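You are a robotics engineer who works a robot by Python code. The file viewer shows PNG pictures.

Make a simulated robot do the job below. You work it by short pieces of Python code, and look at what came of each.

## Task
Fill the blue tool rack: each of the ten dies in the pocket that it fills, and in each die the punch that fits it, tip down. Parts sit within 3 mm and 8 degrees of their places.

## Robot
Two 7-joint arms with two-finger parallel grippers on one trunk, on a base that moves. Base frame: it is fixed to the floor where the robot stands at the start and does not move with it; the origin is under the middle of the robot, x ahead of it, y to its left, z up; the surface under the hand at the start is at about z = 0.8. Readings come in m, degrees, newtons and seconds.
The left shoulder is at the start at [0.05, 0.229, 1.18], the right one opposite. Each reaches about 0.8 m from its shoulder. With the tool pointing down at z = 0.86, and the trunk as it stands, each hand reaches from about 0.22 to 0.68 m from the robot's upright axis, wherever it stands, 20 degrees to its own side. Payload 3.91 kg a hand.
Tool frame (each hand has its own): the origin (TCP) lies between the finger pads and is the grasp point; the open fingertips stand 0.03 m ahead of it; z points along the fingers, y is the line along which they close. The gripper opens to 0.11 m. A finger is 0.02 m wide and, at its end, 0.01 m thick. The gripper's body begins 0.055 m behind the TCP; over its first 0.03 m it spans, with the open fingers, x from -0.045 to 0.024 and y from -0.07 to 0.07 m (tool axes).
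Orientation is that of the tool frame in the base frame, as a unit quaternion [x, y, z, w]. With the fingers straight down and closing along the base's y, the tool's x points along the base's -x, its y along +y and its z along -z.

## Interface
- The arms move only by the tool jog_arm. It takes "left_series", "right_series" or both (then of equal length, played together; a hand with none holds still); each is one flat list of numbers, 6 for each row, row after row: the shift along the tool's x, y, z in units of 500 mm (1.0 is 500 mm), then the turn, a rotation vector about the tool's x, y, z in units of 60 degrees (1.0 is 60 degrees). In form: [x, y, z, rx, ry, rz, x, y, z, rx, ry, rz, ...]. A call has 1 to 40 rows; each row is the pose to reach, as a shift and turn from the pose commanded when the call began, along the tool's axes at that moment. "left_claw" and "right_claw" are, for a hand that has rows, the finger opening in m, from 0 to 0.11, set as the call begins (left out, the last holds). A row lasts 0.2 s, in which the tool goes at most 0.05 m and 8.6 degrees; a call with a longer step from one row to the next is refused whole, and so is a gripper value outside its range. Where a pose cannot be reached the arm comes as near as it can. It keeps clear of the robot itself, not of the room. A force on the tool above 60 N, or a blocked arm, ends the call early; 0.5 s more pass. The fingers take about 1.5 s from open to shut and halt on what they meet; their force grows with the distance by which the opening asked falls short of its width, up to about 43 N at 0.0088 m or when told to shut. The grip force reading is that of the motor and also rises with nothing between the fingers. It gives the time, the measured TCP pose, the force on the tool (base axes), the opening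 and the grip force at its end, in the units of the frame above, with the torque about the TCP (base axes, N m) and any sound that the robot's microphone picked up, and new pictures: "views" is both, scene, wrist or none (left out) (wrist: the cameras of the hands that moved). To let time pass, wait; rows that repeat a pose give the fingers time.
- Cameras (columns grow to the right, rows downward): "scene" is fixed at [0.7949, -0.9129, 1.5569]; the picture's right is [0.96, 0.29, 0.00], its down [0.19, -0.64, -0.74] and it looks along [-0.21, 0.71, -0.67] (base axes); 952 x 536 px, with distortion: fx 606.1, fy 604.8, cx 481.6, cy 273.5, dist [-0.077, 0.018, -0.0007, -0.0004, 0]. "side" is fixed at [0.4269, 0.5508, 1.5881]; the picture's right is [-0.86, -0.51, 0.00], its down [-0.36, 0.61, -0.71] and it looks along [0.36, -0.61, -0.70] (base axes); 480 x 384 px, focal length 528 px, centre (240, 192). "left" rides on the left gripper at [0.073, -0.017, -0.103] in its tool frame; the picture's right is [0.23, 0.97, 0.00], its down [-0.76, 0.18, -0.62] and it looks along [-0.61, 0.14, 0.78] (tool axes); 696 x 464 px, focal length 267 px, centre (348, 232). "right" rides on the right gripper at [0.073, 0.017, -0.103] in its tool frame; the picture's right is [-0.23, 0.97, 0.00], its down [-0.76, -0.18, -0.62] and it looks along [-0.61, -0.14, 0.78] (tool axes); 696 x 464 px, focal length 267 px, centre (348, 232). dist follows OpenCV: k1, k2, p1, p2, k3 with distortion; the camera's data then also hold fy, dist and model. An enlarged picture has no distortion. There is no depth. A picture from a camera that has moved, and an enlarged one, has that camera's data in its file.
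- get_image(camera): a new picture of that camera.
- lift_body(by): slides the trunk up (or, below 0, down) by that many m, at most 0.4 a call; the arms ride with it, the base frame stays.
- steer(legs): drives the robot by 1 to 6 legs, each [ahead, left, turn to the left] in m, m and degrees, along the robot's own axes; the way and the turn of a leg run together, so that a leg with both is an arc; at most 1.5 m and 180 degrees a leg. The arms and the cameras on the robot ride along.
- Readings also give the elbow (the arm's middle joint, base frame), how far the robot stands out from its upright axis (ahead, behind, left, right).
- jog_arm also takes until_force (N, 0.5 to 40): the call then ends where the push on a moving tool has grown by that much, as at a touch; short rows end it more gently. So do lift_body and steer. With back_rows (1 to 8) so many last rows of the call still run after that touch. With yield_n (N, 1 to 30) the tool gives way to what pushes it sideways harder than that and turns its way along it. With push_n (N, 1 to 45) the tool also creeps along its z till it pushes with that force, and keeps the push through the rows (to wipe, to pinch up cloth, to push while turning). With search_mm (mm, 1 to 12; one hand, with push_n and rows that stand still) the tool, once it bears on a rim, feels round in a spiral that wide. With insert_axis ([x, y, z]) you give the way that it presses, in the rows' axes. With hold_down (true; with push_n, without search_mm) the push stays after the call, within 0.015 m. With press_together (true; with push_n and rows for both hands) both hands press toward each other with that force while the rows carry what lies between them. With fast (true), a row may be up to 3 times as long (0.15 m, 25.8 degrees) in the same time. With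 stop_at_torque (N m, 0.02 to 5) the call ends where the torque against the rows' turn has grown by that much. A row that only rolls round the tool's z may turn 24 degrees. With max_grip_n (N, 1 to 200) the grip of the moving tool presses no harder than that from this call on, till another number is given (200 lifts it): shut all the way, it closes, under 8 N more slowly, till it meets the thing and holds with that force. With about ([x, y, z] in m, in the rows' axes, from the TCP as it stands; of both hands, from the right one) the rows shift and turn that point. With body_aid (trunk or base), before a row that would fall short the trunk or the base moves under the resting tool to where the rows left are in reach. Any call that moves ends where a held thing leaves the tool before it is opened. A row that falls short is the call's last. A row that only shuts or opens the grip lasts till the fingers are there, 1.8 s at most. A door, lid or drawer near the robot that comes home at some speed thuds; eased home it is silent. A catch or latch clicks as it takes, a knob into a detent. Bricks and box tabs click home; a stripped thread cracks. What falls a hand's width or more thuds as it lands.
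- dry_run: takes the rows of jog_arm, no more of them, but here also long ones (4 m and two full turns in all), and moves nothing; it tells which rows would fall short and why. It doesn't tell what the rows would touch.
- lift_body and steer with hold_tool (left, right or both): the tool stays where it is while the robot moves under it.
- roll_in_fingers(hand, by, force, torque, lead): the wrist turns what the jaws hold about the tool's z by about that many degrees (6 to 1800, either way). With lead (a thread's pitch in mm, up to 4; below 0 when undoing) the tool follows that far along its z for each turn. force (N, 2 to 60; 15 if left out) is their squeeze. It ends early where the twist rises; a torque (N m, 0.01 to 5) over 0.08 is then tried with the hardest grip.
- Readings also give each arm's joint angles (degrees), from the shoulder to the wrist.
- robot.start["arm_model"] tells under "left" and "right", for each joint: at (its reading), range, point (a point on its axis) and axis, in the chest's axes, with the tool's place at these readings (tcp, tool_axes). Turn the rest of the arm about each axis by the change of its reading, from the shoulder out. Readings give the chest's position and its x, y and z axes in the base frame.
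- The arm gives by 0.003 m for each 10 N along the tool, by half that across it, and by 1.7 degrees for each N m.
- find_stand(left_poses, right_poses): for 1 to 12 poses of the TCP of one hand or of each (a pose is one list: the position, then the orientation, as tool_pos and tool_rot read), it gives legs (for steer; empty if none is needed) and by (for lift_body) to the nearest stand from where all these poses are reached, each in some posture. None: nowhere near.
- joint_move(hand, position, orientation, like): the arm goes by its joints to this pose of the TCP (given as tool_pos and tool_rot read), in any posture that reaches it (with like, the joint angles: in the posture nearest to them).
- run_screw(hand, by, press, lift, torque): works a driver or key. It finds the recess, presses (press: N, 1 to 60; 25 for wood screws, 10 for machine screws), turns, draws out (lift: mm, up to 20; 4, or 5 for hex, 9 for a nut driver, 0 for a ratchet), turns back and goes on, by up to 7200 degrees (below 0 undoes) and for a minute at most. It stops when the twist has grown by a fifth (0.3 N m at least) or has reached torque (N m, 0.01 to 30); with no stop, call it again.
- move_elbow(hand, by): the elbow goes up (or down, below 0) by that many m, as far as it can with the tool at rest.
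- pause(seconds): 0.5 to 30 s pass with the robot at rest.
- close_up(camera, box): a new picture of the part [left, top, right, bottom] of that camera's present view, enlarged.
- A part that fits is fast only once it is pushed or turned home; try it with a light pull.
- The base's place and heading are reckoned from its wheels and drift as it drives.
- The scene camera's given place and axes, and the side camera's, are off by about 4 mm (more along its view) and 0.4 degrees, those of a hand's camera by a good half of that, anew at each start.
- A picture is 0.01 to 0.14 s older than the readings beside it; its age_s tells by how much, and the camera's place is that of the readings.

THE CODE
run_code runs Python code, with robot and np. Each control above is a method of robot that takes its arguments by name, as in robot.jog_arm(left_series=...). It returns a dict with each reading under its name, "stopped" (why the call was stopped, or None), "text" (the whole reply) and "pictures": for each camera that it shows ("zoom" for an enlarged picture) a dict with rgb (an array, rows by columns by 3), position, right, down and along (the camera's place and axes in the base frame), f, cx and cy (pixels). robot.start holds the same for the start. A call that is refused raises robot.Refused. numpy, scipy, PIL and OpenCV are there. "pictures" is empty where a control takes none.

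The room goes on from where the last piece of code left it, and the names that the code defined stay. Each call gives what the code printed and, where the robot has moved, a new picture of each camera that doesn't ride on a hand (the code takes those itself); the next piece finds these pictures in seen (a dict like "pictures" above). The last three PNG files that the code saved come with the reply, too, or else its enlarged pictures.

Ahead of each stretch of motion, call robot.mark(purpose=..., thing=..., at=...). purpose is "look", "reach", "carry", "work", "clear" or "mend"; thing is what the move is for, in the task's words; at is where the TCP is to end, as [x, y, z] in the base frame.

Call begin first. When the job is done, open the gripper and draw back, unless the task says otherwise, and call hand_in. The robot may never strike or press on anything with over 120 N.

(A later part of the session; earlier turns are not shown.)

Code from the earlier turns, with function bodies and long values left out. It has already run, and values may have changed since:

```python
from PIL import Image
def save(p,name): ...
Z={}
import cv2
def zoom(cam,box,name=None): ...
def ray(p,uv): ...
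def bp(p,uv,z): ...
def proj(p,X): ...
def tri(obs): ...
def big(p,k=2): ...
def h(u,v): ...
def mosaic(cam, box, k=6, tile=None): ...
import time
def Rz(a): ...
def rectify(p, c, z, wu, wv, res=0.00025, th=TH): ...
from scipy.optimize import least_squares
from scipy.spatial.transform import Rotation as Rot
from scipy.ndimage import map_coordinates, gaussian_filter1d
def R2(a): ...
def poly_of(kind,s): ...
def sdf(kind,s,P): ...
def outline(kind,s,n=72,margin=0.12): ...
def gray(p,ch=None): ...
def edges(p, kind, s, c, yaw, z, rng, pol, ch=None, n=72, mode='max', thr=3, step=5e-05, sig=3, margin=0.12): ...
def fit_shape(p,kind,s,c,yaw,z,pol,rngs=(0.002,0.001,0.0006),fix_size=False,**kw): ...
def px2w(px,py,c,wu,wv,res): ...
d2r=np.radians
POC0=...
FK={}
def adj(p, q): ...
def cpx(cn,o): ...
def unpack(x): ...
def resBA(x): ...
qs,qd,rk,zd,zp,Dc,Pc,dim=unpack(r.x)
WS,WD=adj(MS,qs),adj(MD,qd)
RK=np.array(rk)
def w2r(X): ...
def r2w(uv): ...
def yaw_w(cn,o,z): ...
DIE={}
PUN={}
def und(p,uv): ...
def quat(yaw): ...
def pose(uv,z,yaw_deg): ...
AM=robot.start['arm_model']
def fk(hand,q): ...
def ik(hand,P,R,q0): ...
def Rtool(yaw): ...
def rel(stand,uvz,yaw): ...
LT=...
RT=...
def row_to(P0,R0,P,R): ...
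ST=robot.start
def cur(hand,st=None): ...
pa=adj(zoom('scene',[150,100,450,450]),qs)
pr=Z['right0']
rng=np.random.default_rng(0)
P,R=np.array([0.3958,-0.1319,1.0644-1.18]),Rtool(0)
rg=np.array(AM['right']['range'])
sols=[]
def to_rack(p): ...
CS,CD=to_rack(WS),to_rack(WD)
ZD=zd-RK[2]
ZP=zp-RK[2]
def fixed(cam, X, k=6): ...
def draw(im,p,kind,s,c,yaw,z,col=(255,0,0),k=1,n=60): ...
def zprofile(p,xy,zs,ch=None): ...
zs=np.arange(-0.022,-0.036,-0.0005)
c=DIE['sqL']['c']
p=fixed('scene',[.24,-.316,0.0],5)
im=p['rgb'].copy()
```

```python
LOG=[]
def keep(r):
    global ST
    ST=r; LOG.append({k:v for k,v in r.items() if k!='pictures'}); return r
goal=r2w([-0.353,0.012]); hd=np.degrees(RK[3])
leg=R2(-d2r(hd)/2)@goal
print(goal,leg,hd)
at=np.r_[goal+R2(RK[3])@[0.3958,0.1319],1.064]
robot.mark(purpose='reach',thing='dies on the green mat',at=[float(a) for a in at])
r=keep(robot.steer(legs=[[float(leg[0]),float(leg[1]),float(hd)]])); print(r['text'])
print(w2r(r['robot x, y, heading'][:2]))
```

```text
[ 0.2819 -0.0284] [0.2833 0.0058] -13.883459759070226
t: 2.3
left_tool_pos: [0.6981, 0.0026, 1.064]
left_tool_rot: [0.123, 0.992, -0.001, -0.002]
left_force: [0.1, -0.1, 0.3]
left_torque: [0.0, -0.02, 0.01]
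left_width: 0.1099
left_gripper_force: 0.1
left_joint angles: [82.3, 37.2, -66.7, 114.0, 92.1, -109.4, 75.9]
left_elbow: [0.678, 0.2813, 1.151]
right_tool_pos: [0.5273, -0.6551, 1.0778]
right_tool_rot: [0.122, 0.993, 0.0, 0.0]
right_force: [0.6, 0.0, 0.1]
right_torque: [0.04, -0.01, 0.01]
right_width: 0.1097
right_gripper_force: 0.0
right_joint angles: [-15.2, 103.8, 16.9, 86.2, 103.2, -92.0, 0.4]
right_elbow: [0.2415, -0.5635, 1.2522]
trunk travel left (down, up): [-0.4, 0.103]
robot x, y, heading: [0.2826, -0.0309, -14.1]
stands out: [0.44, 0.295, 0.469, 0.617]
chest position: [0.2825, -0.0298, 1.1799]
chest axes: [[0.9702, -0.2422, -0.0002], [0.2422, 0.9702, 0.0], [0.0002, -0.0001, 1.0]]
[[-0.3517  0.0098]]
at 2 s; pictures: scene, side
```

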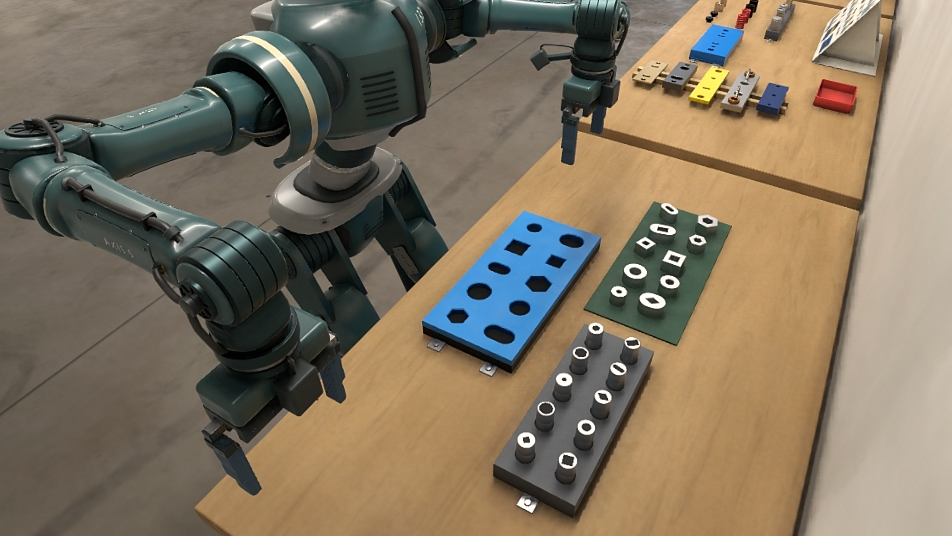

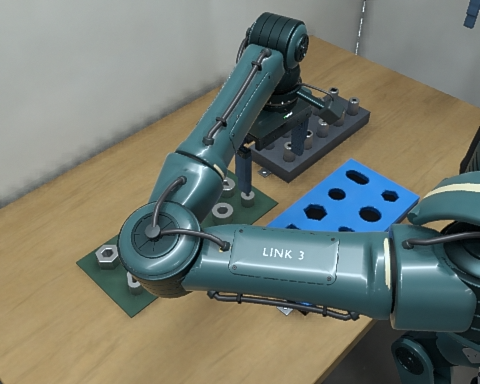

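```python
pl=robot.get_image(camera='left')['pictures']['left']; save(pl,'a.png')
pr=robot.get_image(camera='right')['pictures']['right']; save(pr,'b.png')
for hand,p in (('left',pl),('right',pr)):
    P,R=cur(hand); print(hand,(p['position']-P)@R,np.array([p['right'],p['down'],p['along']])@R)
    P,R=cur(hand,robot.start); p=robot.start['pictures'][hand]; print(hand,(p['position']-P)@R,np.array([p['right'],p['down'],p['along']])@R)
print(repr(ST['left_tool_pos']),repr(ST['left_tool_rot']))
p=zoom('left',[260,60,376,137]); print({k:v for k,v in p.items() if k!='rgb'}); save(p,'c.png')
```

```text
left [ 0.0735 -0.0154 -0.1041] [[ 0.2284  0.9736  0.0005]
 [-0.7594  0.1785 -0.6257]
 [-0.6092  0.1425  0.7801]]
left [ 0.0737 -0.0157 -0.1037] [[ 0.2265  0.974   0.    ]
 [-0.7609  0.1769 -0.6244]
 [-0.6082  0.1414  0.7811]]
right [ 0.0714  0.0178 -0.1028] [[-0.2288  0.9735  0.0005]
 [-0.7618 -0.1788 -0.6226]
 [-0.6061 -0.1428  0.7825]]
right [ 0.072   0.017  -0.1032] [[-0.2264  0.9741  0.0017]
 [-0.762  -0.176  -0.6233]
 [-0.6067 -0.1424  0.782 ]]
[0.6981, 0.0026, 1.064] [0.123, 0.992, -0.001, -0.002]
{'position': array([0.6235, 0.0058, 1.1684]), 'right': array([ 0.0163,  0.9999, -0.0021]), 'down': array([ 0.7826, -0.0114,  0.6224]), 'along': array([ 0.6223, -0.0118, -0.7827]), 'f': 1600.9, 'cx': 528.0, 'cy': 1033.0, 'age_s': 0.031}
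at 2 s; pictures: a.png, b.png, c.png
```

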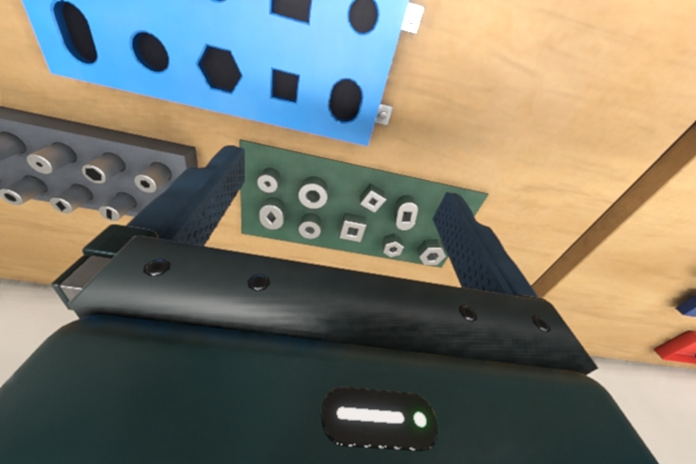

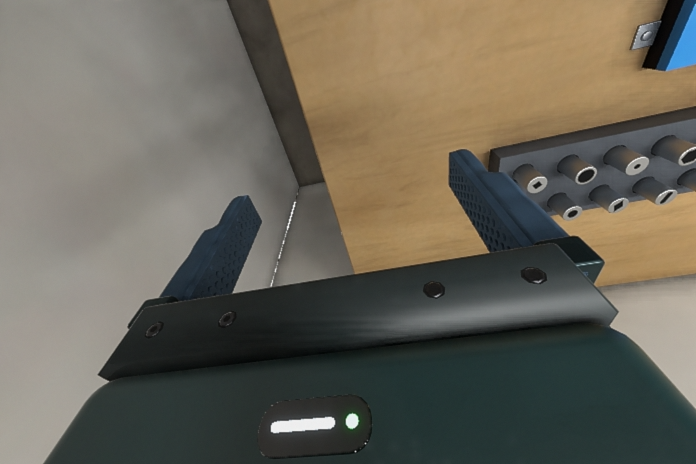

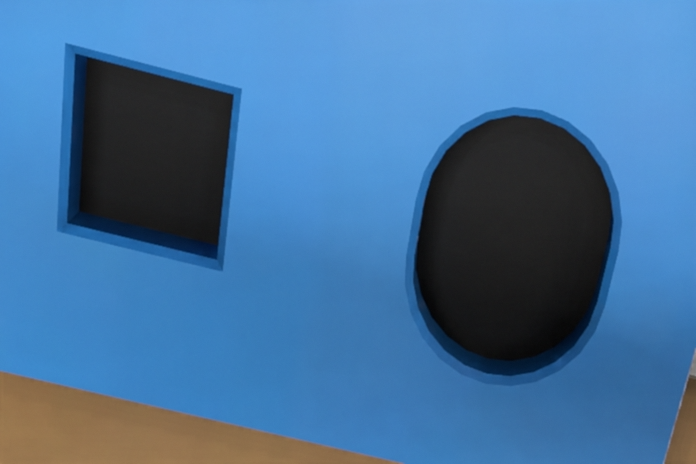

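```python
POC={k:dict(kind=v[0],s=np.array(v[1])-0.0003,c=np.array(v[2:])) for k,v in POC0.items()}
for k in POC: print(k,FK[k,'S']['s']*1000*1.0, end='; ')
INPOCKET=set(); PUNDONE=set()
def model(which='KDPR'):
    M=[]
    if 'K' in which:
        for k,v in POC.items():
            if k not in INPOCKET: M.append(dict(n='K'+k,kind=v['kind'],s=v['s'],c=v['c'],yaw=0,z=0,pol=1,ch=2,mode='outer',thr=10))
    if 'R' in which: M.append(dict(n='R',kind='rect',s=dim,c=np.zeros(2),yaw=0,z=0,pol=-1,ch=2,mode='max',thr=15,N=200))
    if 'D' in which:
        for k,v in DIE.items():
            if k not in INPOCKET: M.append(dict(n='D'+k,kind=v['hk'],s=v['hs'],c=v['c'],yaw=d2r(v['yaw']),z=ZD,pol=1,ch=0,mode='outer',thr=15))
    if 'P' in which:
        for k,v in PUN.items():
            if k not in PUNDONE: M.append(dict(n='P'+k,kind=v['kind'],s=v['s'],c=v['c'],yaw=d2r(v['yaw']),z=ZP,pol=1,ch=0,mode='max',thr=25))
    return M
def pnp(p,M,rngs=(0.003,0.0012,0.0006),mask=None,verbose=True,prior=(0.01,0.02)):
    p0=p; q=np.zeros(6)
    for m in M: gray(p0,m['ch'])
    for rng in rngs:
        p=adj(p0,q); E=[]
        for m in M:
            if (np.r_[m['c'],m['z']]-p['position'])@p['along']<0.03 and m['n']!='R': continue
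            uv=edges(p,m['kind'],m['s'],m['c'],m['yaw'],m['z'],rng,m['pol'],ch=m['ch'],n=m.get('N',48),mode=m['mode'] if rng<0.002 else 'max',thr=m['thr'],sig=4)
            if len(uv) and mask is not None: uv=uv[mask(p,uv)]
            if len(uv)>=5: E.append((m,uv))
        def res(q):
            p=adj(p0,q)
            return np.concatenate([sdf(m['kind'],m['s'],(bp(p,uv,m['z'])[:,:2]-m['c'])@R2(m['yaw']))*1000 for m,uv in E]+[0.2*q[:3]/prior[0],0.2*q[3:]/prior[1]])
        r=least_squares(res,q,loss='cauchy',f_scale=max(0.12,rng*200),x_scale=0.001); q=r.x
    e=r.fun[:-6]; good=np.abs(e)<0.3
    if verbose:
        i=0; s=''
        for m,uv in E: ee=e[i:i+len(uv)]; i+=len(uv); s+=' %s %d/%d'%(m['n'],(np.abs(ee)<0.3).sum(),len(ee))
        print('pnp',q[:3]*1000,np.degrees(q[3:]),'rms',round(np.sqrt(np.mean(e[good]**2)),3),s)
    return adj(p0,q)
def overlay(p,M,name,k=1):
    im=cv2.resize(p['rgb'],None,fx=k,fy=k,interpolation=cv2.INTER_AREA if k<1 else cv2.INTER_CUBIC)
    for m in M:
        if (np.r_[m['c'],m['z']]-p['position'])@p['along']>0.03: draw(im,p,m['kind'],m['s'],m['c'],m['yaw'],m['z'],k=k,n=m.get('N',24))
    Image.fromarray(im).save(name)
def with_T(p,T):
    # picture's camera from base frame to rack frame, T=(x,y,z,yaw) of the rack in the base frame
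    R=Rz(T[3]); o=dict(p); o['position']=(p['position']-T[:3])@R
    for k in ('right','down','along'): o[k]=p[k]@R
    return o
t0=time.time()
HL=mosaic('left',[20,0,470,270],k=3); print(HL['rgb'].shape,time.time()-t0)
overlay(with_T(HL,RK),model(),'a.png',0.7)
```

```text
dia [49.4644 39.7796]; sqS [31.7424]; hexL [43.6628]; rM [38.5081]; rect [55.5651 33.4531]; rS [31.5393]; sqL [39.7143]; slot [45.5241 27.6615]; rL [45.4741]; hexS [34.7352]; (1243, 1878, 3) 13.854060173034668
at 2 s; pictures: a.png
```

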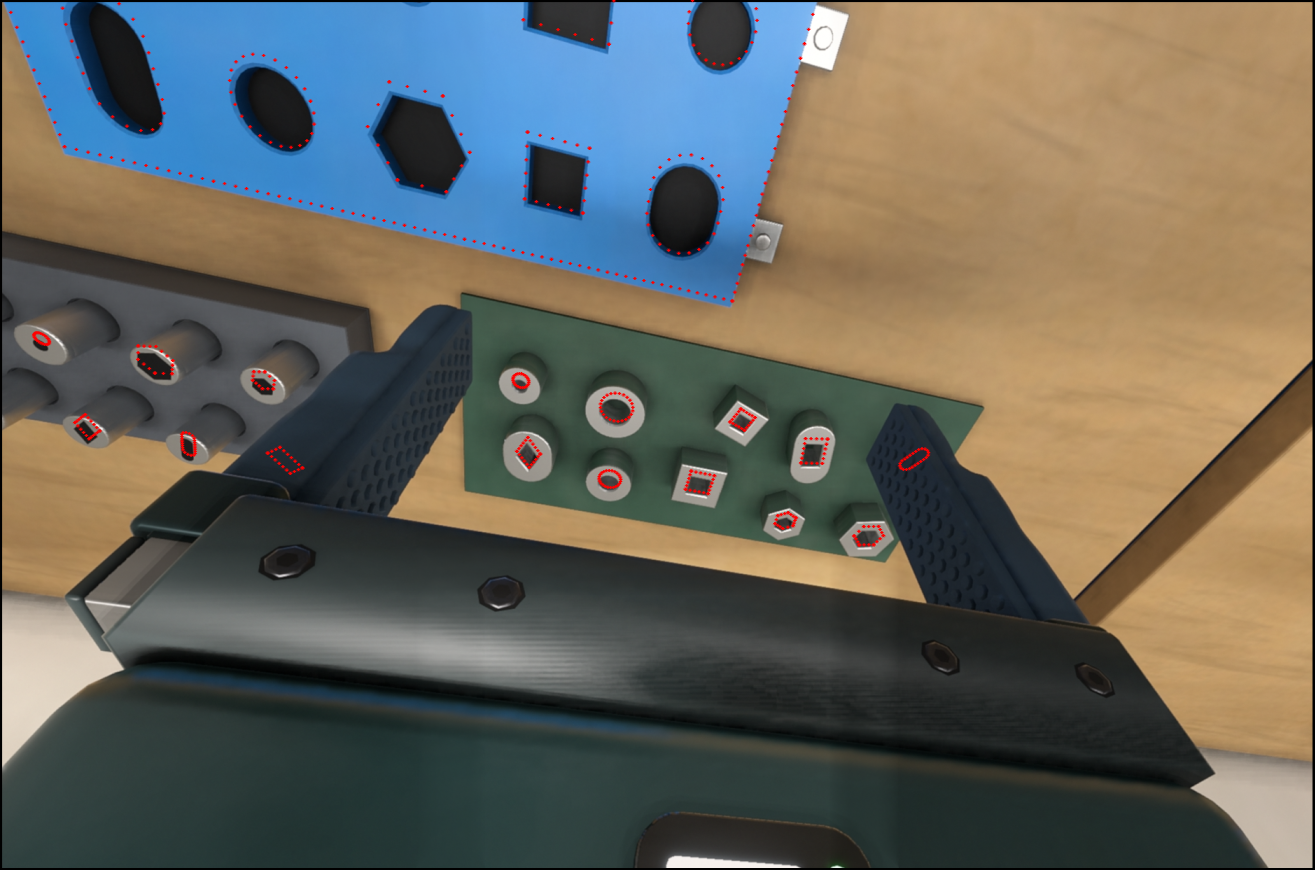

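```python
M=[m for m in model() if m['n'] not in ('Dslot','Prect','DhexL')]
T0=RK.copy(); T0[:2]+=R2(RK[3])@[-0.003,0]
pL=pnp(with_T(HL,T0),M,rngs=(0.003,0.003,0.0012,0.0006,0.0006))
overlay(pL,M,'a.png',0.7)
def camT(p):
    A=np.array([p['right'],p['down'],p['along']]); U,_,Vt=np.linalg.svd(A); return np.array(p['position']),(U@Vt).T
OBS={'left':[],'right':[]}
def add_obs(hand,pbase,prack): OBS[hand].append(dict(tcp=cur(hand),cb=camT(pbase),cr=camT(prack)))
add_obs('left',HL,pL)
Pb,Rb=camT(HL); Pr,Rr=camT(pL); R=Rb@Rr.T; print('rack in base',Pb-R@Pr,Rot.from_matrix(R).as_euler('xyz',degrees=True),RK)
P,Rt=cur('left'); Pt=R.T@(P-(Pb-R@Pr)); print('tcp in rack',Pt)
def tool_pts(im,p,P,R,pts,col=(255,0,0)):
    for u,v in proj(p,P+np.array(pts)@R.T): cv2.circle(im,(int(u*16),int(v*16)),32,col,-1,cv2.LINE_AA,4)
def tips(w): return [(x,sy*y,0.03) for x in (-.01,.01) for sy in (-1,1) for y in (w/2,w/2+.01)]
p=fixed('scene',Pt+[0,0,0.0],6); im=p['rgb'].copy(); tool_pts(im,p,Pt,R.T@Rt,tips(.11)); Image.fromarray(im).save('b.png')
```

```text
pnp [-3.6379 -2.3892 -0.048 ] [ 0.4027  0.2355 -0.107 ] rms 0.157  Kdia 22/32 KsqS 34/36 KhexL 0/22 KrM 15/30 Krect 15/31 KrS 17/29 KsqL 19/19 R 32/43 DhexS 10/16 DsqL 22/32 DrM 20/25 Ddia 35/35 Drect 12/12 DsqS 27/27 DrL 22/28 DrS 20/25 PhexL 38/38 PhexS 20/20 Pdia 40/48 Pslot 40/48 PrS 36/48
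rack in base [ 0.6239 -0.1252  0.8327] [ -0.403   -0.2351 -13.7756] [ 0.6217 -0.1248  0.8316 -0.2423]
tcp in rack [0.0426 0.1402 0.2321]
at 2 s; pictures: a.png, b.png
```

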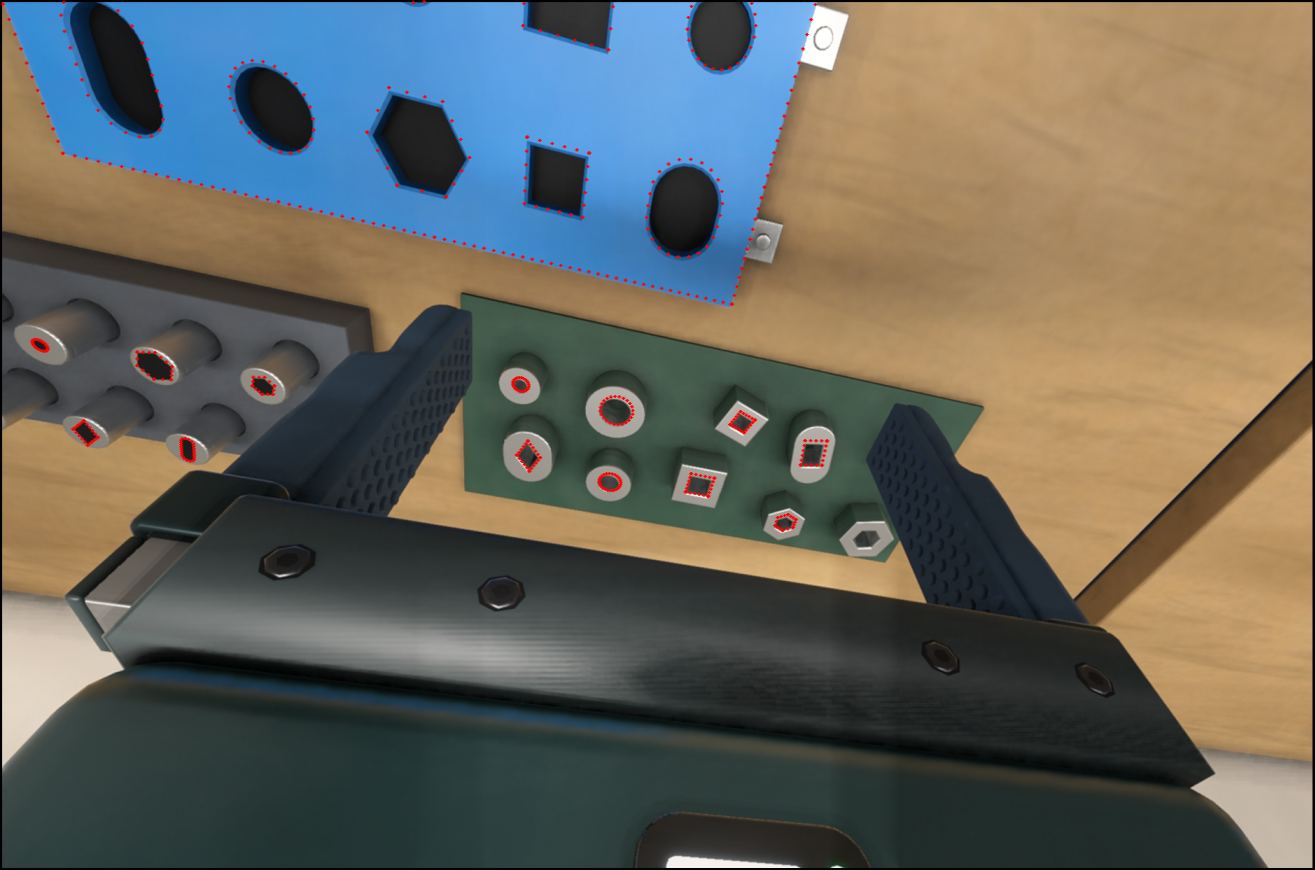

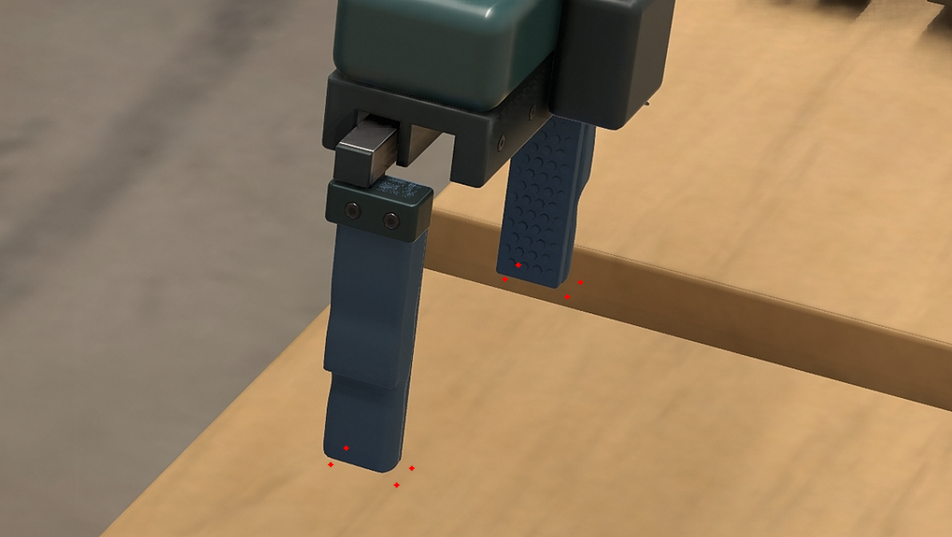

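```python
def pnp(p,M,rngs=(0.003,0.002,0.0012,0.0006,0.0006),mask=None,verbose=True,prior=(0.01,0.02)):
    p0=p; q=np.zeros(6)
    for m in M: gray(p0,m['ch'])
    for rng in rngs:
        p=adj(p0,q); E=[]
        for m in M:
            if (np.r_[m['c'],m['z']]-p['position'])@p['along']<0.03 and m['n']!='R': continue
            uv=edges(p,m['kind'],m['s'],m['c'],m['yaw'],m['z'],rng,m['pol'],ch=m['ch'],n=m.get('N',48),mode=m['mode'],thr=m['thr'],sig=4)
            if len(uv) and mask is not None: uv=uv[mask(p,uv)]
            if len(uv)>=5: E.append((m,uv))
        def res(q):
            p=adj(p0,q)
            return np.concatenate([sdf(m['kind'],m['s'],(bp(p,uv,m['z'])[:,:2]-m['c'])@R2(m['yaw']))*1000 for m,uv in E]+[0.2*q[:3]/prior[0],0.2*q[3:]/prior[1]])
        r=least_squares(res,q,loss='cauchy',f_scale=max(0.12,rng*250),x_scale=0.001); q=r.x
    e=r.fun[:-6]; good=np.abs(e)<0.3
    if verbose:
        i=0; s=''
        for m,uv in E: ee=e[i:i+len(uv)]; i+=len(uv); s+=' %s %d/%d'%(m['n'],(np.abs(ee)<0.3).sum(),len(ee))
        print('pnp',q[:3]*1000,np.degrees(q[3:]),'rms',round(np.sqrt(np.mean(e[good]**2)),3),s)
    return adj(p0,q)
pL=pnp(pL,M,rngs=(0.003,0.003,0.002,0.002,0.0012,0.0006,0.0006))
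Pb,Rb=camT(HL); Pr,Rr=camT(pL); R=Rb@Rr.T; print('rack in base',Pb-R@Pr,Rot.from_matrix(R).as_euler('xyz',degrees=True),RK)
P,Rt=cur('left'); Pt=R.T@(P-(Pb-R@Pr)); print('tcp in rack',Pt)
im=pL['rgb'].copy()
for m in M: draw(im,pL,m['kind'],m['s'],m['c'],m['yaw'],m['z'],n=m.get('N',24))
Image.fromarray(im[:800,:1300]).save('a.png')
p=fixed('scene',Pt+[0,0,0.0],6); im=p['rgb'].copy(); tool_pts(im,p,Pt,R.T@Rt,tips(.11)); Image.fromarray(im).save('b.png')
```

```text
pnp [-2.6508  1.4729 -0.9641] [-0.2769 -0.1268  0.2307] rms 0.138  Kdia 44/44 KsqS 48/48 KhexL 46/46 KrM 42/47 Krect 31/40 KrS 35/35 KsqL 20/20 Kslot 4/5 R 102/103 DhexS 24/29 DsqL 25/35 DrM 34/34 Ddia 35/35 Drect 11/23 DsqS 12/34 DrL 35/36 DrS 39/39 PhexL 46/46 PhexS 43/43 Pdia 48/48 Pslot 48/48 PrS 48/48
rack in base [ 0.6253 -0.1256  0.833 ] [ -0.1253  -0.1094 -14.0069] [ 0.6217 -0.1248  0.8316 -0.2423]
tcp in rack [0.0401 0.1415 0.2312]
at 2 s; pictures: a.png, b.png
```

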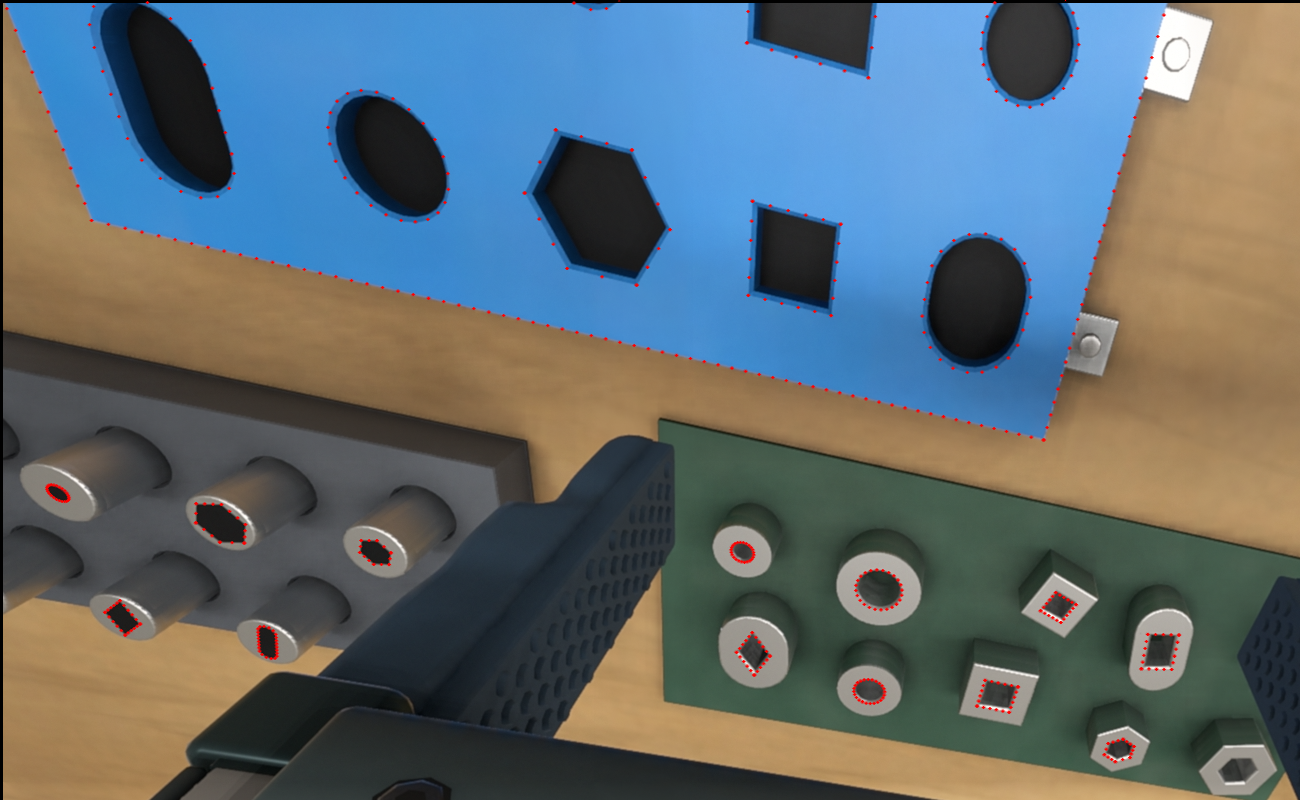

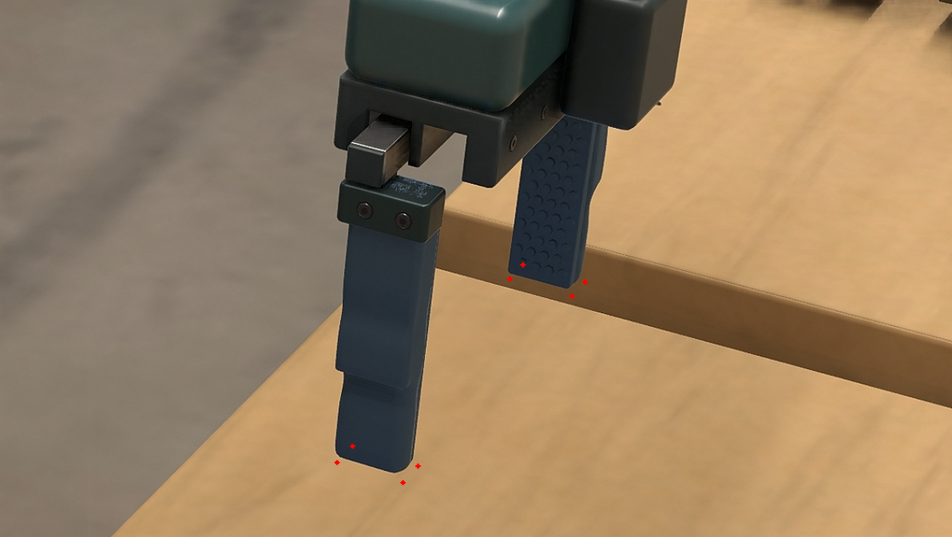

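```python
from scipy.spatial.transform import Slerp
TB={'left':np.array([0.6250,-0.1256,0.8312,d2r(-14.0)])}; TB['right']=TB['left'].copy()
def r2b(hand,X): T=TB[hand]; return Rz(T[3])@np.array(X,float)+T[:3]
def b2r(hand,X): T=TB[hand]; return (np.array(X)-T[:3])@Rz(T[3])
def Rb_(hand,yaw): return Rtool(TB[hand][3]+d2r(yaw))
def ang(hand,R):
    e=Rot.from_matrix(Rz(-TB[hand][3])@R@np.diag([-1.,1,-1])).as_euler('xyz',degrees=True); return e
CMD={h_:cur(h_) for h_ in ('left','right')}
def fillet(W,rad):
    W=[np.array(w,float) for w in W]; pts=[W[0]]
    for i in range(1,len(W)-1):
        a,b,c=W[i-1],W[i],W[i+1]; la,lc=np.linalg.norm(b-a),np.linalg.norm(c-b)
        ra,rc=rad[i-1]
        ra=min(ra,la*(1 if i==1 else .5)); rc=min(rc,lc*(1 if i==len(W)-2 else .5))
        p0=b+(a-b)/la*ra; p2=b+(c-b)/lc*rc
        for t in np.linspace(0,1,30): pts.append((1-t)**2*p0+2*t*(1-t)*b+t*t*p2)
    pts.append(W[-1]); return np.array(pts)
def timed(pts,R0,R1,vmax=0.042,v0=0.012,v1=0.007,acc=0.012,turn=(0.12,0.85)):
    s=np.r_[0,np.cumsum(np.linalg.norm(np.diff(pts,axis=0),axis=1))]; L=s[-1]
    A=np.degrees(np.linalg.norm(Rot.from_matrix(R0.T@R1).as_rotvec()))
    g=np.linspace(0,L,600)
    def frac(x): t=np.clip((x/L-turn[0])/(turn[1]-turn[0]),0,1); return t*t*(3-2*t)
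    v=np.minimum(vmax,np.minimum(np.sqrt(v0**2+2*acc*g),np.sqrt(v1**2+2*0.7*acc*(L-g))))
    v=np.minimum(v,7.5/np.maximum(A*np.gradient(frac(g),g),1e-6))
    T=np.r_[0,np.cumsum(np.diff(g)/(0.5*(v[1:]+v[:-1])))]; n=max(1,int(np.ceil(T[-1])))
    x=np.interp(np.arange(1,n+1)/n*T[-1],T,g)
    sl=Slerp([0,1],Rot.from_matrix([R0,R1]))
    return [(np.array([np.interp(xx,s,pts[:,j]) for j in range(3)]),sl(frac(xx)).as_matrix()) for xx in x]
def show(hand,r=None):
    r=r or ST; P,R=cur(hand,r)
    print(' t',r['t'],'stop',r['stopped'],'| tcp',np.round(b2r(hand,P)*1000,1),np.round(ang(hand,R),2),'| cmd',np.round(b2r(hand,CMD[hand][0])*1000,1),np.round(ang(hand,CMD[hand][1]),2),'| F',r[hand+'_force'],'T',r[hand+'_torque'],'w',r[hand+'_width'],'g',r[hand+'_gripper_force'],'q',np.round(r[hand+'_joint angles']),'chest z',r['chest position'][2])
    extra=[l for l in r['text'].split('\n') if not l.startswith(('left_','right_','t:','trunk travel','robot x','stands out','chest '))]
    if extra: print('  ',extra)
def series(hand,poses):
    P0,R0=CMD[hand]; return [float(x) for x in np.ravel([row_to(P0,R0,P,R) for P,R in poses])]
def run(hand,poses,claw=None,check=False,**kw):
    a={hand+'_series':series(hand,poses)}
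    if check:
        t=robot.dry_run(**a)['text']
        if 'every row is in reach' not in t: raise RuntimeError(t)
    if claw is not None: a[hand+'_claw']=float(claw)
    r=keep(robot.jog_arm(**a,**kw))
    CMD[hand]=poses[-1] if not r['stopped'] else cur(hand)
    LOG[-1]['cmd']=(hand,CMD[hand]); show(hand); return r
def mark(purpose,thing,P): robot.mark(purpose=purpose,thing=thing,at=[round(float(x),4) for x in P])
WORD={'rL':'large round','rM':'middle round','rS':'small round','sqL':'large square','sqS':'small square','hexL':'large hexagonal','hexS':'small hexagonal','slot':'slot','rect':'rectangle','dia':'diamond'}
H='left'; k='rL'; c=DIE[k]['c']
Pend=r2b(H,[c[0],c[1],ZD+0.012+0.03]); P0,R0=CMD[H]
poses=timed(fillet([P0,Pend+[0,0,0.06],Pend],[(0.1,0.05)]),R0,Rb_(H,0))
print(len(poses))
mark('reach','large round die',r2b(H,[c[0],c[1],ZD-0.009+0.03]))
r=run(H,poses,claw=0.057,check=True)
```

```text
9
 t 4.5 stop None | tcp [176.4 122.5  39.4] [-0.13  0.1  -0.14] | cmd [175.9 121.9  38.9] [-0.  0. -0.] | F [0.4, -0.2, 0.2] T [0.02, 0.02, 0.01] w 0.0568 g 0.0 q [ 72.  23. -84.  75.  75. -84.  51.] chest z 1.1811
   ["left joints allow a turn about the tool's z of: [220.0, -120.0]"]
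at 4 s; pictures: scene, side
```

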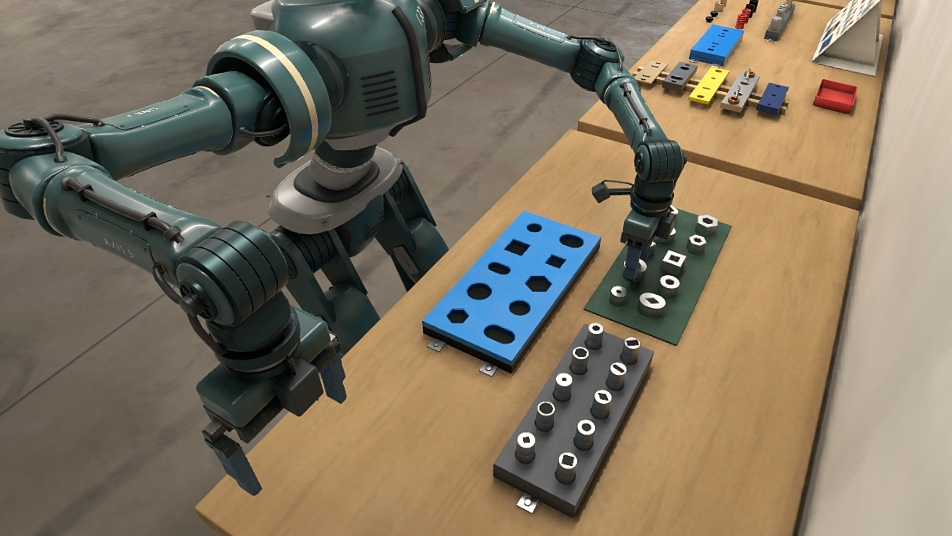

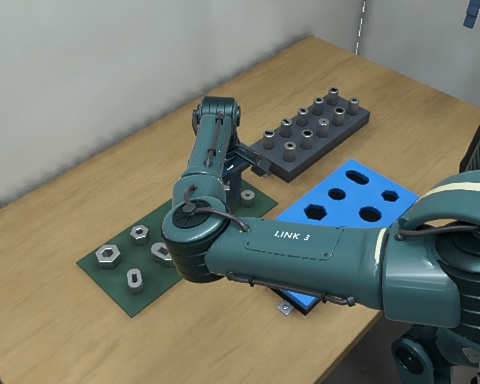

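```python
HL=mosaic('left',[60,0,600,260],k=2.5)
overlay(with_T(HL,TB[H]),model(),'a.png',0.7)
P,Rt=cur(H); Pt=b2r(H,P)
p=fixed('scene',Pt+[0,0,-0.02],6); im=p['rgb'].copy(); tool_pts(im,p,Pt,Rz(-TB[H][3])@Rt,tips(ST['left_width'])); Image.fromarray(im).save('b.png')
p=fixed('side',Pt+[0,0,-0.02],6); im=p['rgb'].copy(); tool_pts(im,p,Pt,Rz(-TB[H][3])@Rt,tips(ST['left_width'])); Image.fromarray(im).save('c.png')
```

```text
at 4 s; pictures: a.png, b.png, c.png
```

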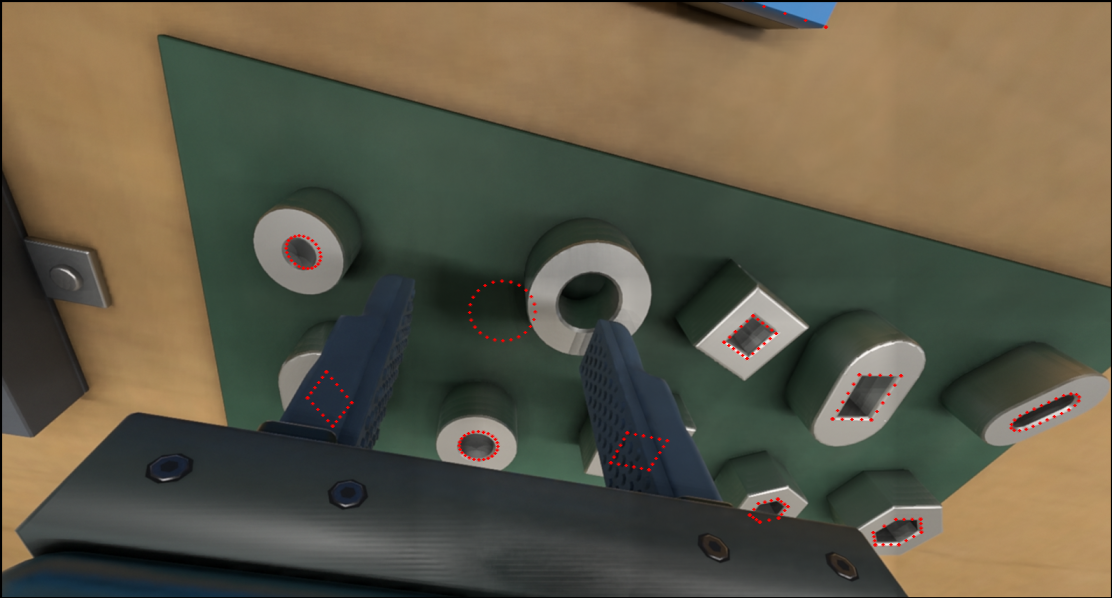

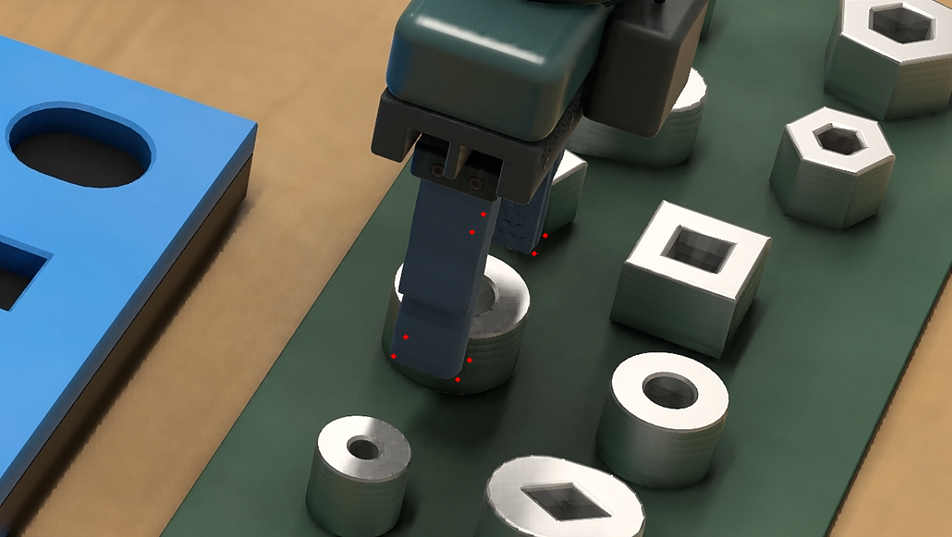

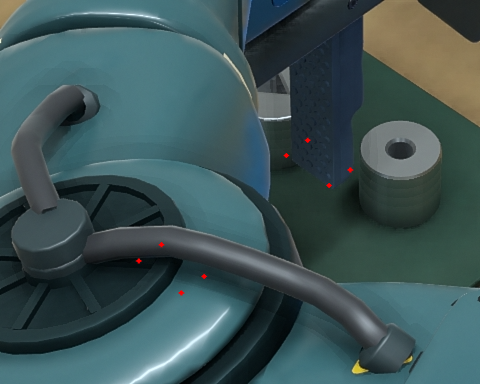

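```python
M=[m for m in model('DR') if m['n'] in ('DrS','DrM','DsqS','Drect','Dslot','DhexL','R')]
def rimmodel(k,c=None):
    v=DIE[k]; return dict(n='O'+k,kind=v['kind'],s=v['s'],c=v['c'],yaw=d2r(v['yaw']),z=ZD,pol=-1,ch=0,mode='inner',thr=15)
M+=[rimmodel(k) for k in ('rS','rM','sqS','rect','slot')]
pL=pnp(with_T(HL,TB[H]),M,rngs=(0.002,0.0012,0.0006,0.0006))
c0=bp(pL,[(590/.7,298/.7)],ZD)[0,:2]; print(c0)
o=fit_shape(pL,'cir',[.041],c0,0,ZD,-1,ch=0,thr=15); i=fit_shape(pL,'cir',[.0225],o['c'],0,ZD,1,ch=0,thr=15,mode='outer')
print(o['c'],o['s'],o['n'],i['c'],i['s'],i['n'])
ps=fixed('scene',[.176,.14,0],6)
o2=fit_shape(ps,'cir',[.041],o['c'],0,ZD,-1,ch=0,thr=30,fix_size=True); print(o2['c'],o2['n'])
im=ps['rgb'].copy(); draw(im,ps,'cir',[.041],o['c'],0,ZD); draw(im,ps,'cir',[.042],o['c'],0,ZD-.024); draw(im,ps,'cir',[.041],DIE['rL']['c'],0,ZD,(0,255,0))
for k in DIE:
    if k!='rL': draw(im,ps,DIE[k]['kind'],DIE[k]['s'],DIE[k]['c'],d2r(DIE[k]['yaw']),ZD,(255,0,255))
Image.fromarray(im).save('b.png')
overlay(pL,M+[dict(kind='cir',s=[.041],c=o['c'],yaw=0,z=ZD)],'a.png',0.8)
```

```text
pnp [ 0.0419  0.6562 -1.2723] [ 0.1243  0.0503 -0.0847] rms 0.097  DhexL 22/28 DrM 38/38 Dslot 30/30 Drect 10/11 DsqS 19/36 DrS 46/46 OrS 48/48 OrM 35/36 OsqS 24/47 Orect 27/48 Oslot 26/26
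[0.1637 0.1501]
[0.1657 0.1504] [0.0411] (np.int64(62), 62) [0.1657 0.1503] [0.0224] (np.int64(57), 57)
[0.1649 0.15  ] (np.int64(2), 2)
at 4 s; pictures: b.png, a.png
```

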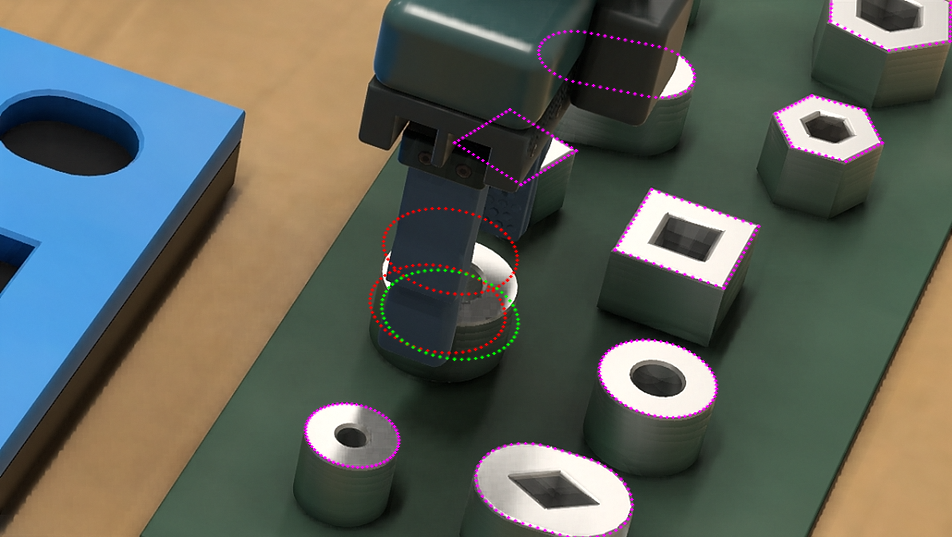

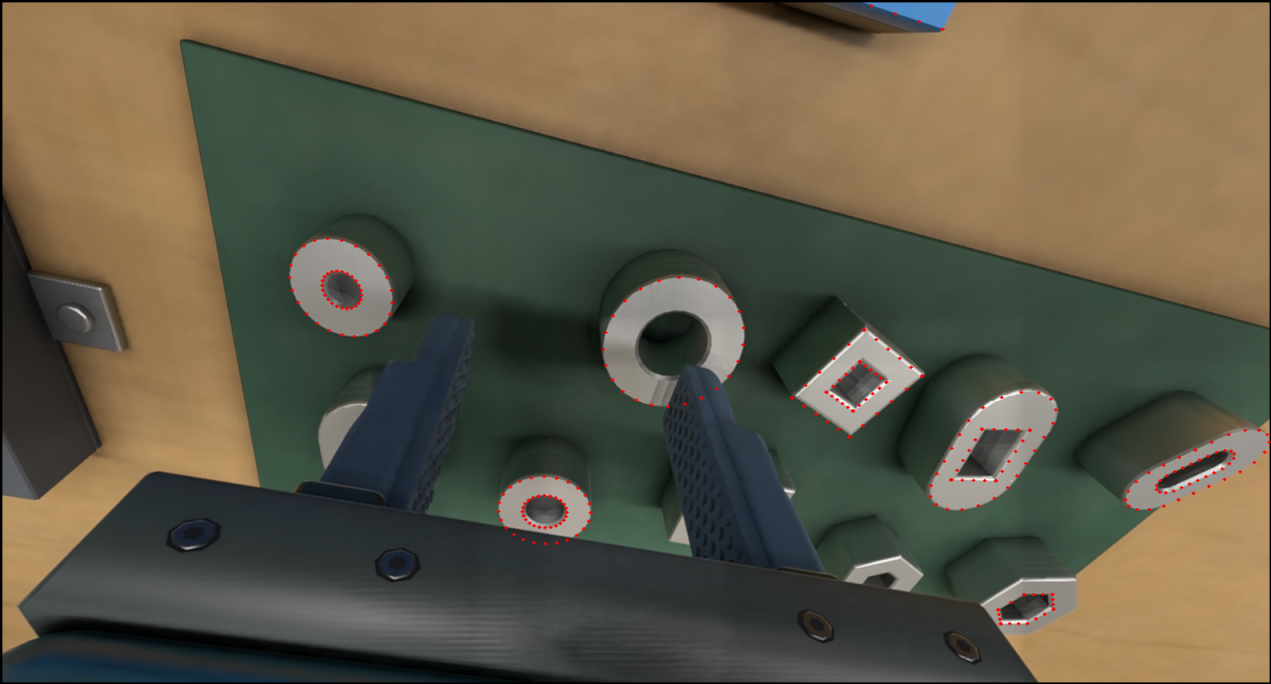

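```python
add_obs('left',HL,pL)
r=robot.get_image(camera='left'); print(r.get('t'),r['pictures']['left']['age_s'])
mark('mend','large round die',cur(H)[0])
r=keep(robot.pause(seconds=0.5)); show(H)
HL2=mosaic('left',[160,0,560,260],k=2.5)
pL2=pnp(with_T(HL2,TB[H]),M,rngs=(0.002,0.0012,0.0006,0.0006))
o=fit_shape(pL2,'cir',[.041],o['c'],0,ZD,-1,ch=0,thr=15); print(o['c'],o['s'],o['n'])
ps=fixed('scene',[.176,.14,0],6)
im=ps['rgb'].copy(); draw(im,ps,'cir',[.041],o['c'],0,ZD); draw(im,ps,'cir',[.042],o['c'],0,ZD-.024)
Image.fromarray(im).save('b.png')
overlay(pL2,M+[dict(kind='cir',s=[.041],c=o['c'],yaw=0,z=ZD)],'a.png',0.8)
```

```text
None 0.014
 t 5.0 stop None | tcp [176.8 122.4  39.3] [-0.13  0.1  -0.14] | cmd [175.9 121.9  38.9] [-0.  0. -0.] | F [-0.1, 0.5, 0.1] T [0.04, -0.02, 0.01] w 0.0568 g 0.0 q [ 72.  23. -84.  75.  75. -84.  51.] chest z 1.1811
pnp [ 0.0506  0.6903 -1.2609] [ 0.1156  0.0627 -0.0911] rms 0.096  DhexL 18/25 DrM 37/37 Dslot 21/21 Drect 10/10 DsqS 17/36 DrS 45/45 OrS 48/48 OrM 36/36 OsqS 24/44 Orect 27/48 Oslot 22/22
[0.1657 0.1504] [0.0411] (np.int64(62), 62)
at 5 s; pictures: scene, side, b.png, a.png
```

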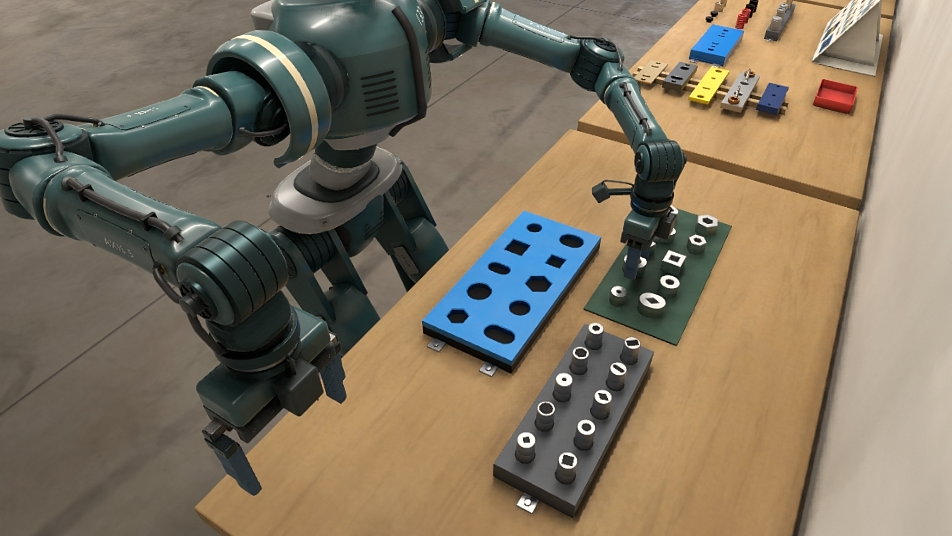

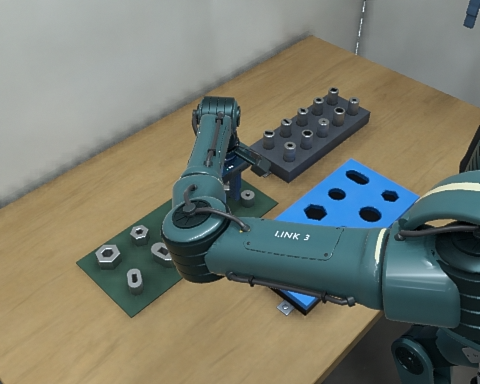

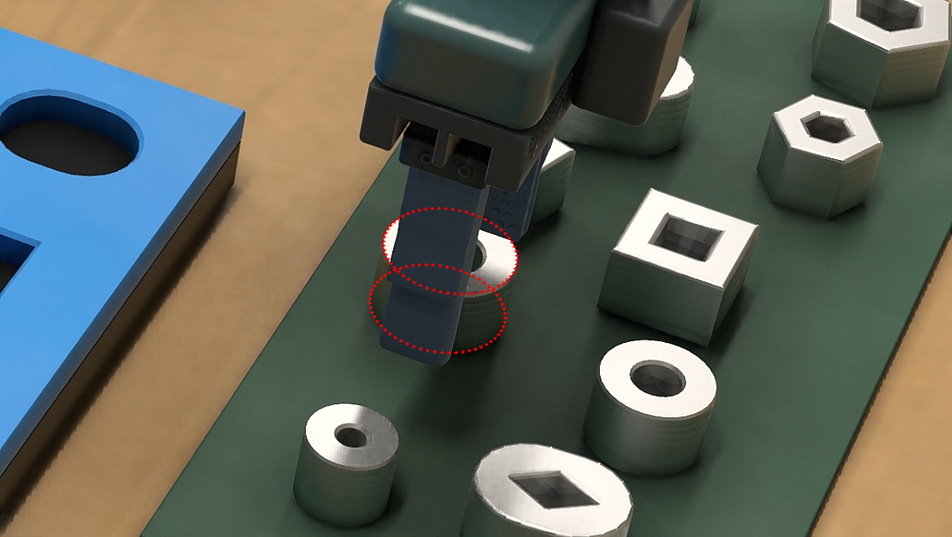

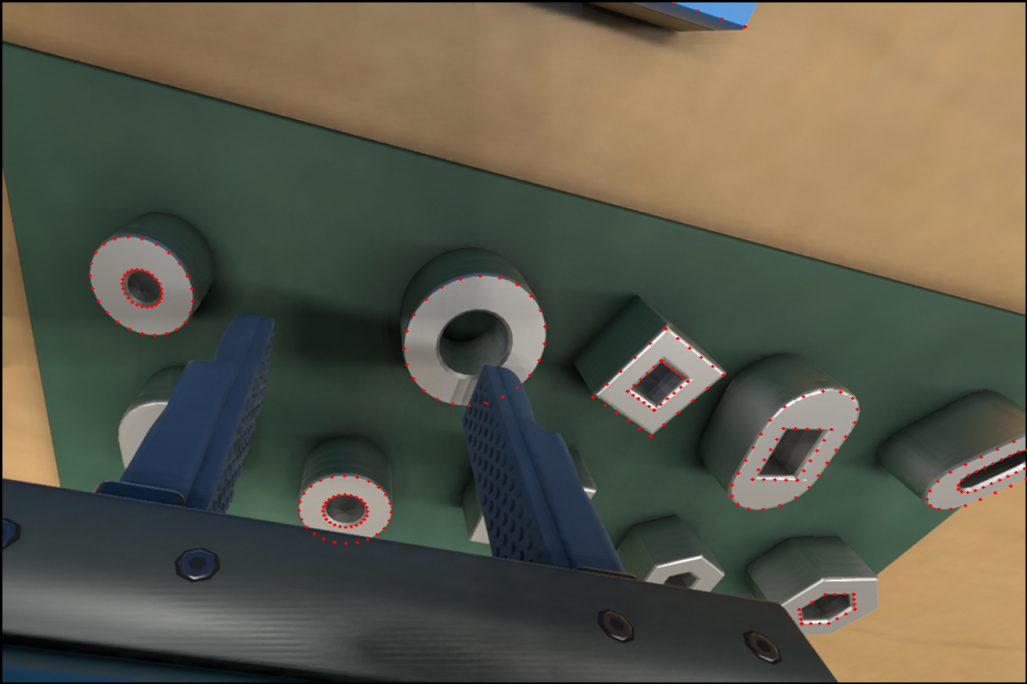

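```python
DIE['rL']['c']=o['c'].copy()
TB['left'][:2]+=[-0.0002,-0.0004]
GD=0.009
k='rL'; c=DIE[k]['c']
Pend=r2b(H,[c[0],c[1],ZD-GD+0.03]); P0,R0=CMD[H]
Pend=Pend-(cur(H)[0]-P0)*0.7
poses=timed(fillet([P0,np.r_[Pend[:2],P0[2]-0.002],Pend],[(0.012,0.006)]),R0,R0,vmax=0.015,v0=0.009,v1=0.005)
print(len(poses))
mark('reach','large round die',Pend)
r=run(H,poses,claw=0.052)
def handpic(hand,X,k=3,off=(0,0)):
    # enlarged hand camera picture about rack-frame point X
    b=robot.get_image(camera=hand)['pictures'][hand]; u,v=proj(with_T(b,TB[hand]),X)[0]+off
    w,hh=int(696/k),int(464/k); x0=int(np.clip(u-w/2,0,696-w)); y0=int(np.clip(v-hh/2,0,464-hh))
    return zoom(hand,[x0,y0,x0+w,y0+hh])
p=handpic(H,[c[0],c[1],ZD],3); im=p['rgb'].copy(); draw(im,with_T(p,TB[H]),'cir',[.041],c,0,ZD); Image.fromarray(im).save('a.png')
P,Rt=cur(H); Pt=b2r(H,P)
p=fixed('scene',Pt+[0,0,-0.02],6); im=p['rgb'].copy(); tool_pts(im,p,Pt,Rz(-TB[H][3])@Rt,tips(ST['left_width'])); Image.fromarray(im).save('b.png')
```

```text
4
 t 6.1 stop None | tcp [166.6 150.7  18.8] [-0.14  0.21 -0.14] | cmd [165.  150.   17.6] [-0.  0. -0.] | F [-0.2, 0.2, -0.1] T [0.01, -0.01, 0.0] w 0.0517 g 0.0 q [ 70.  28. -84.  78.  73. -82.  50.] chest z 1.1811
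   ["left joints allow a turn about the tool's z of: [220.0, -170.0]"]
at 6 s; pictures: scene, side, a.png, b.png
```

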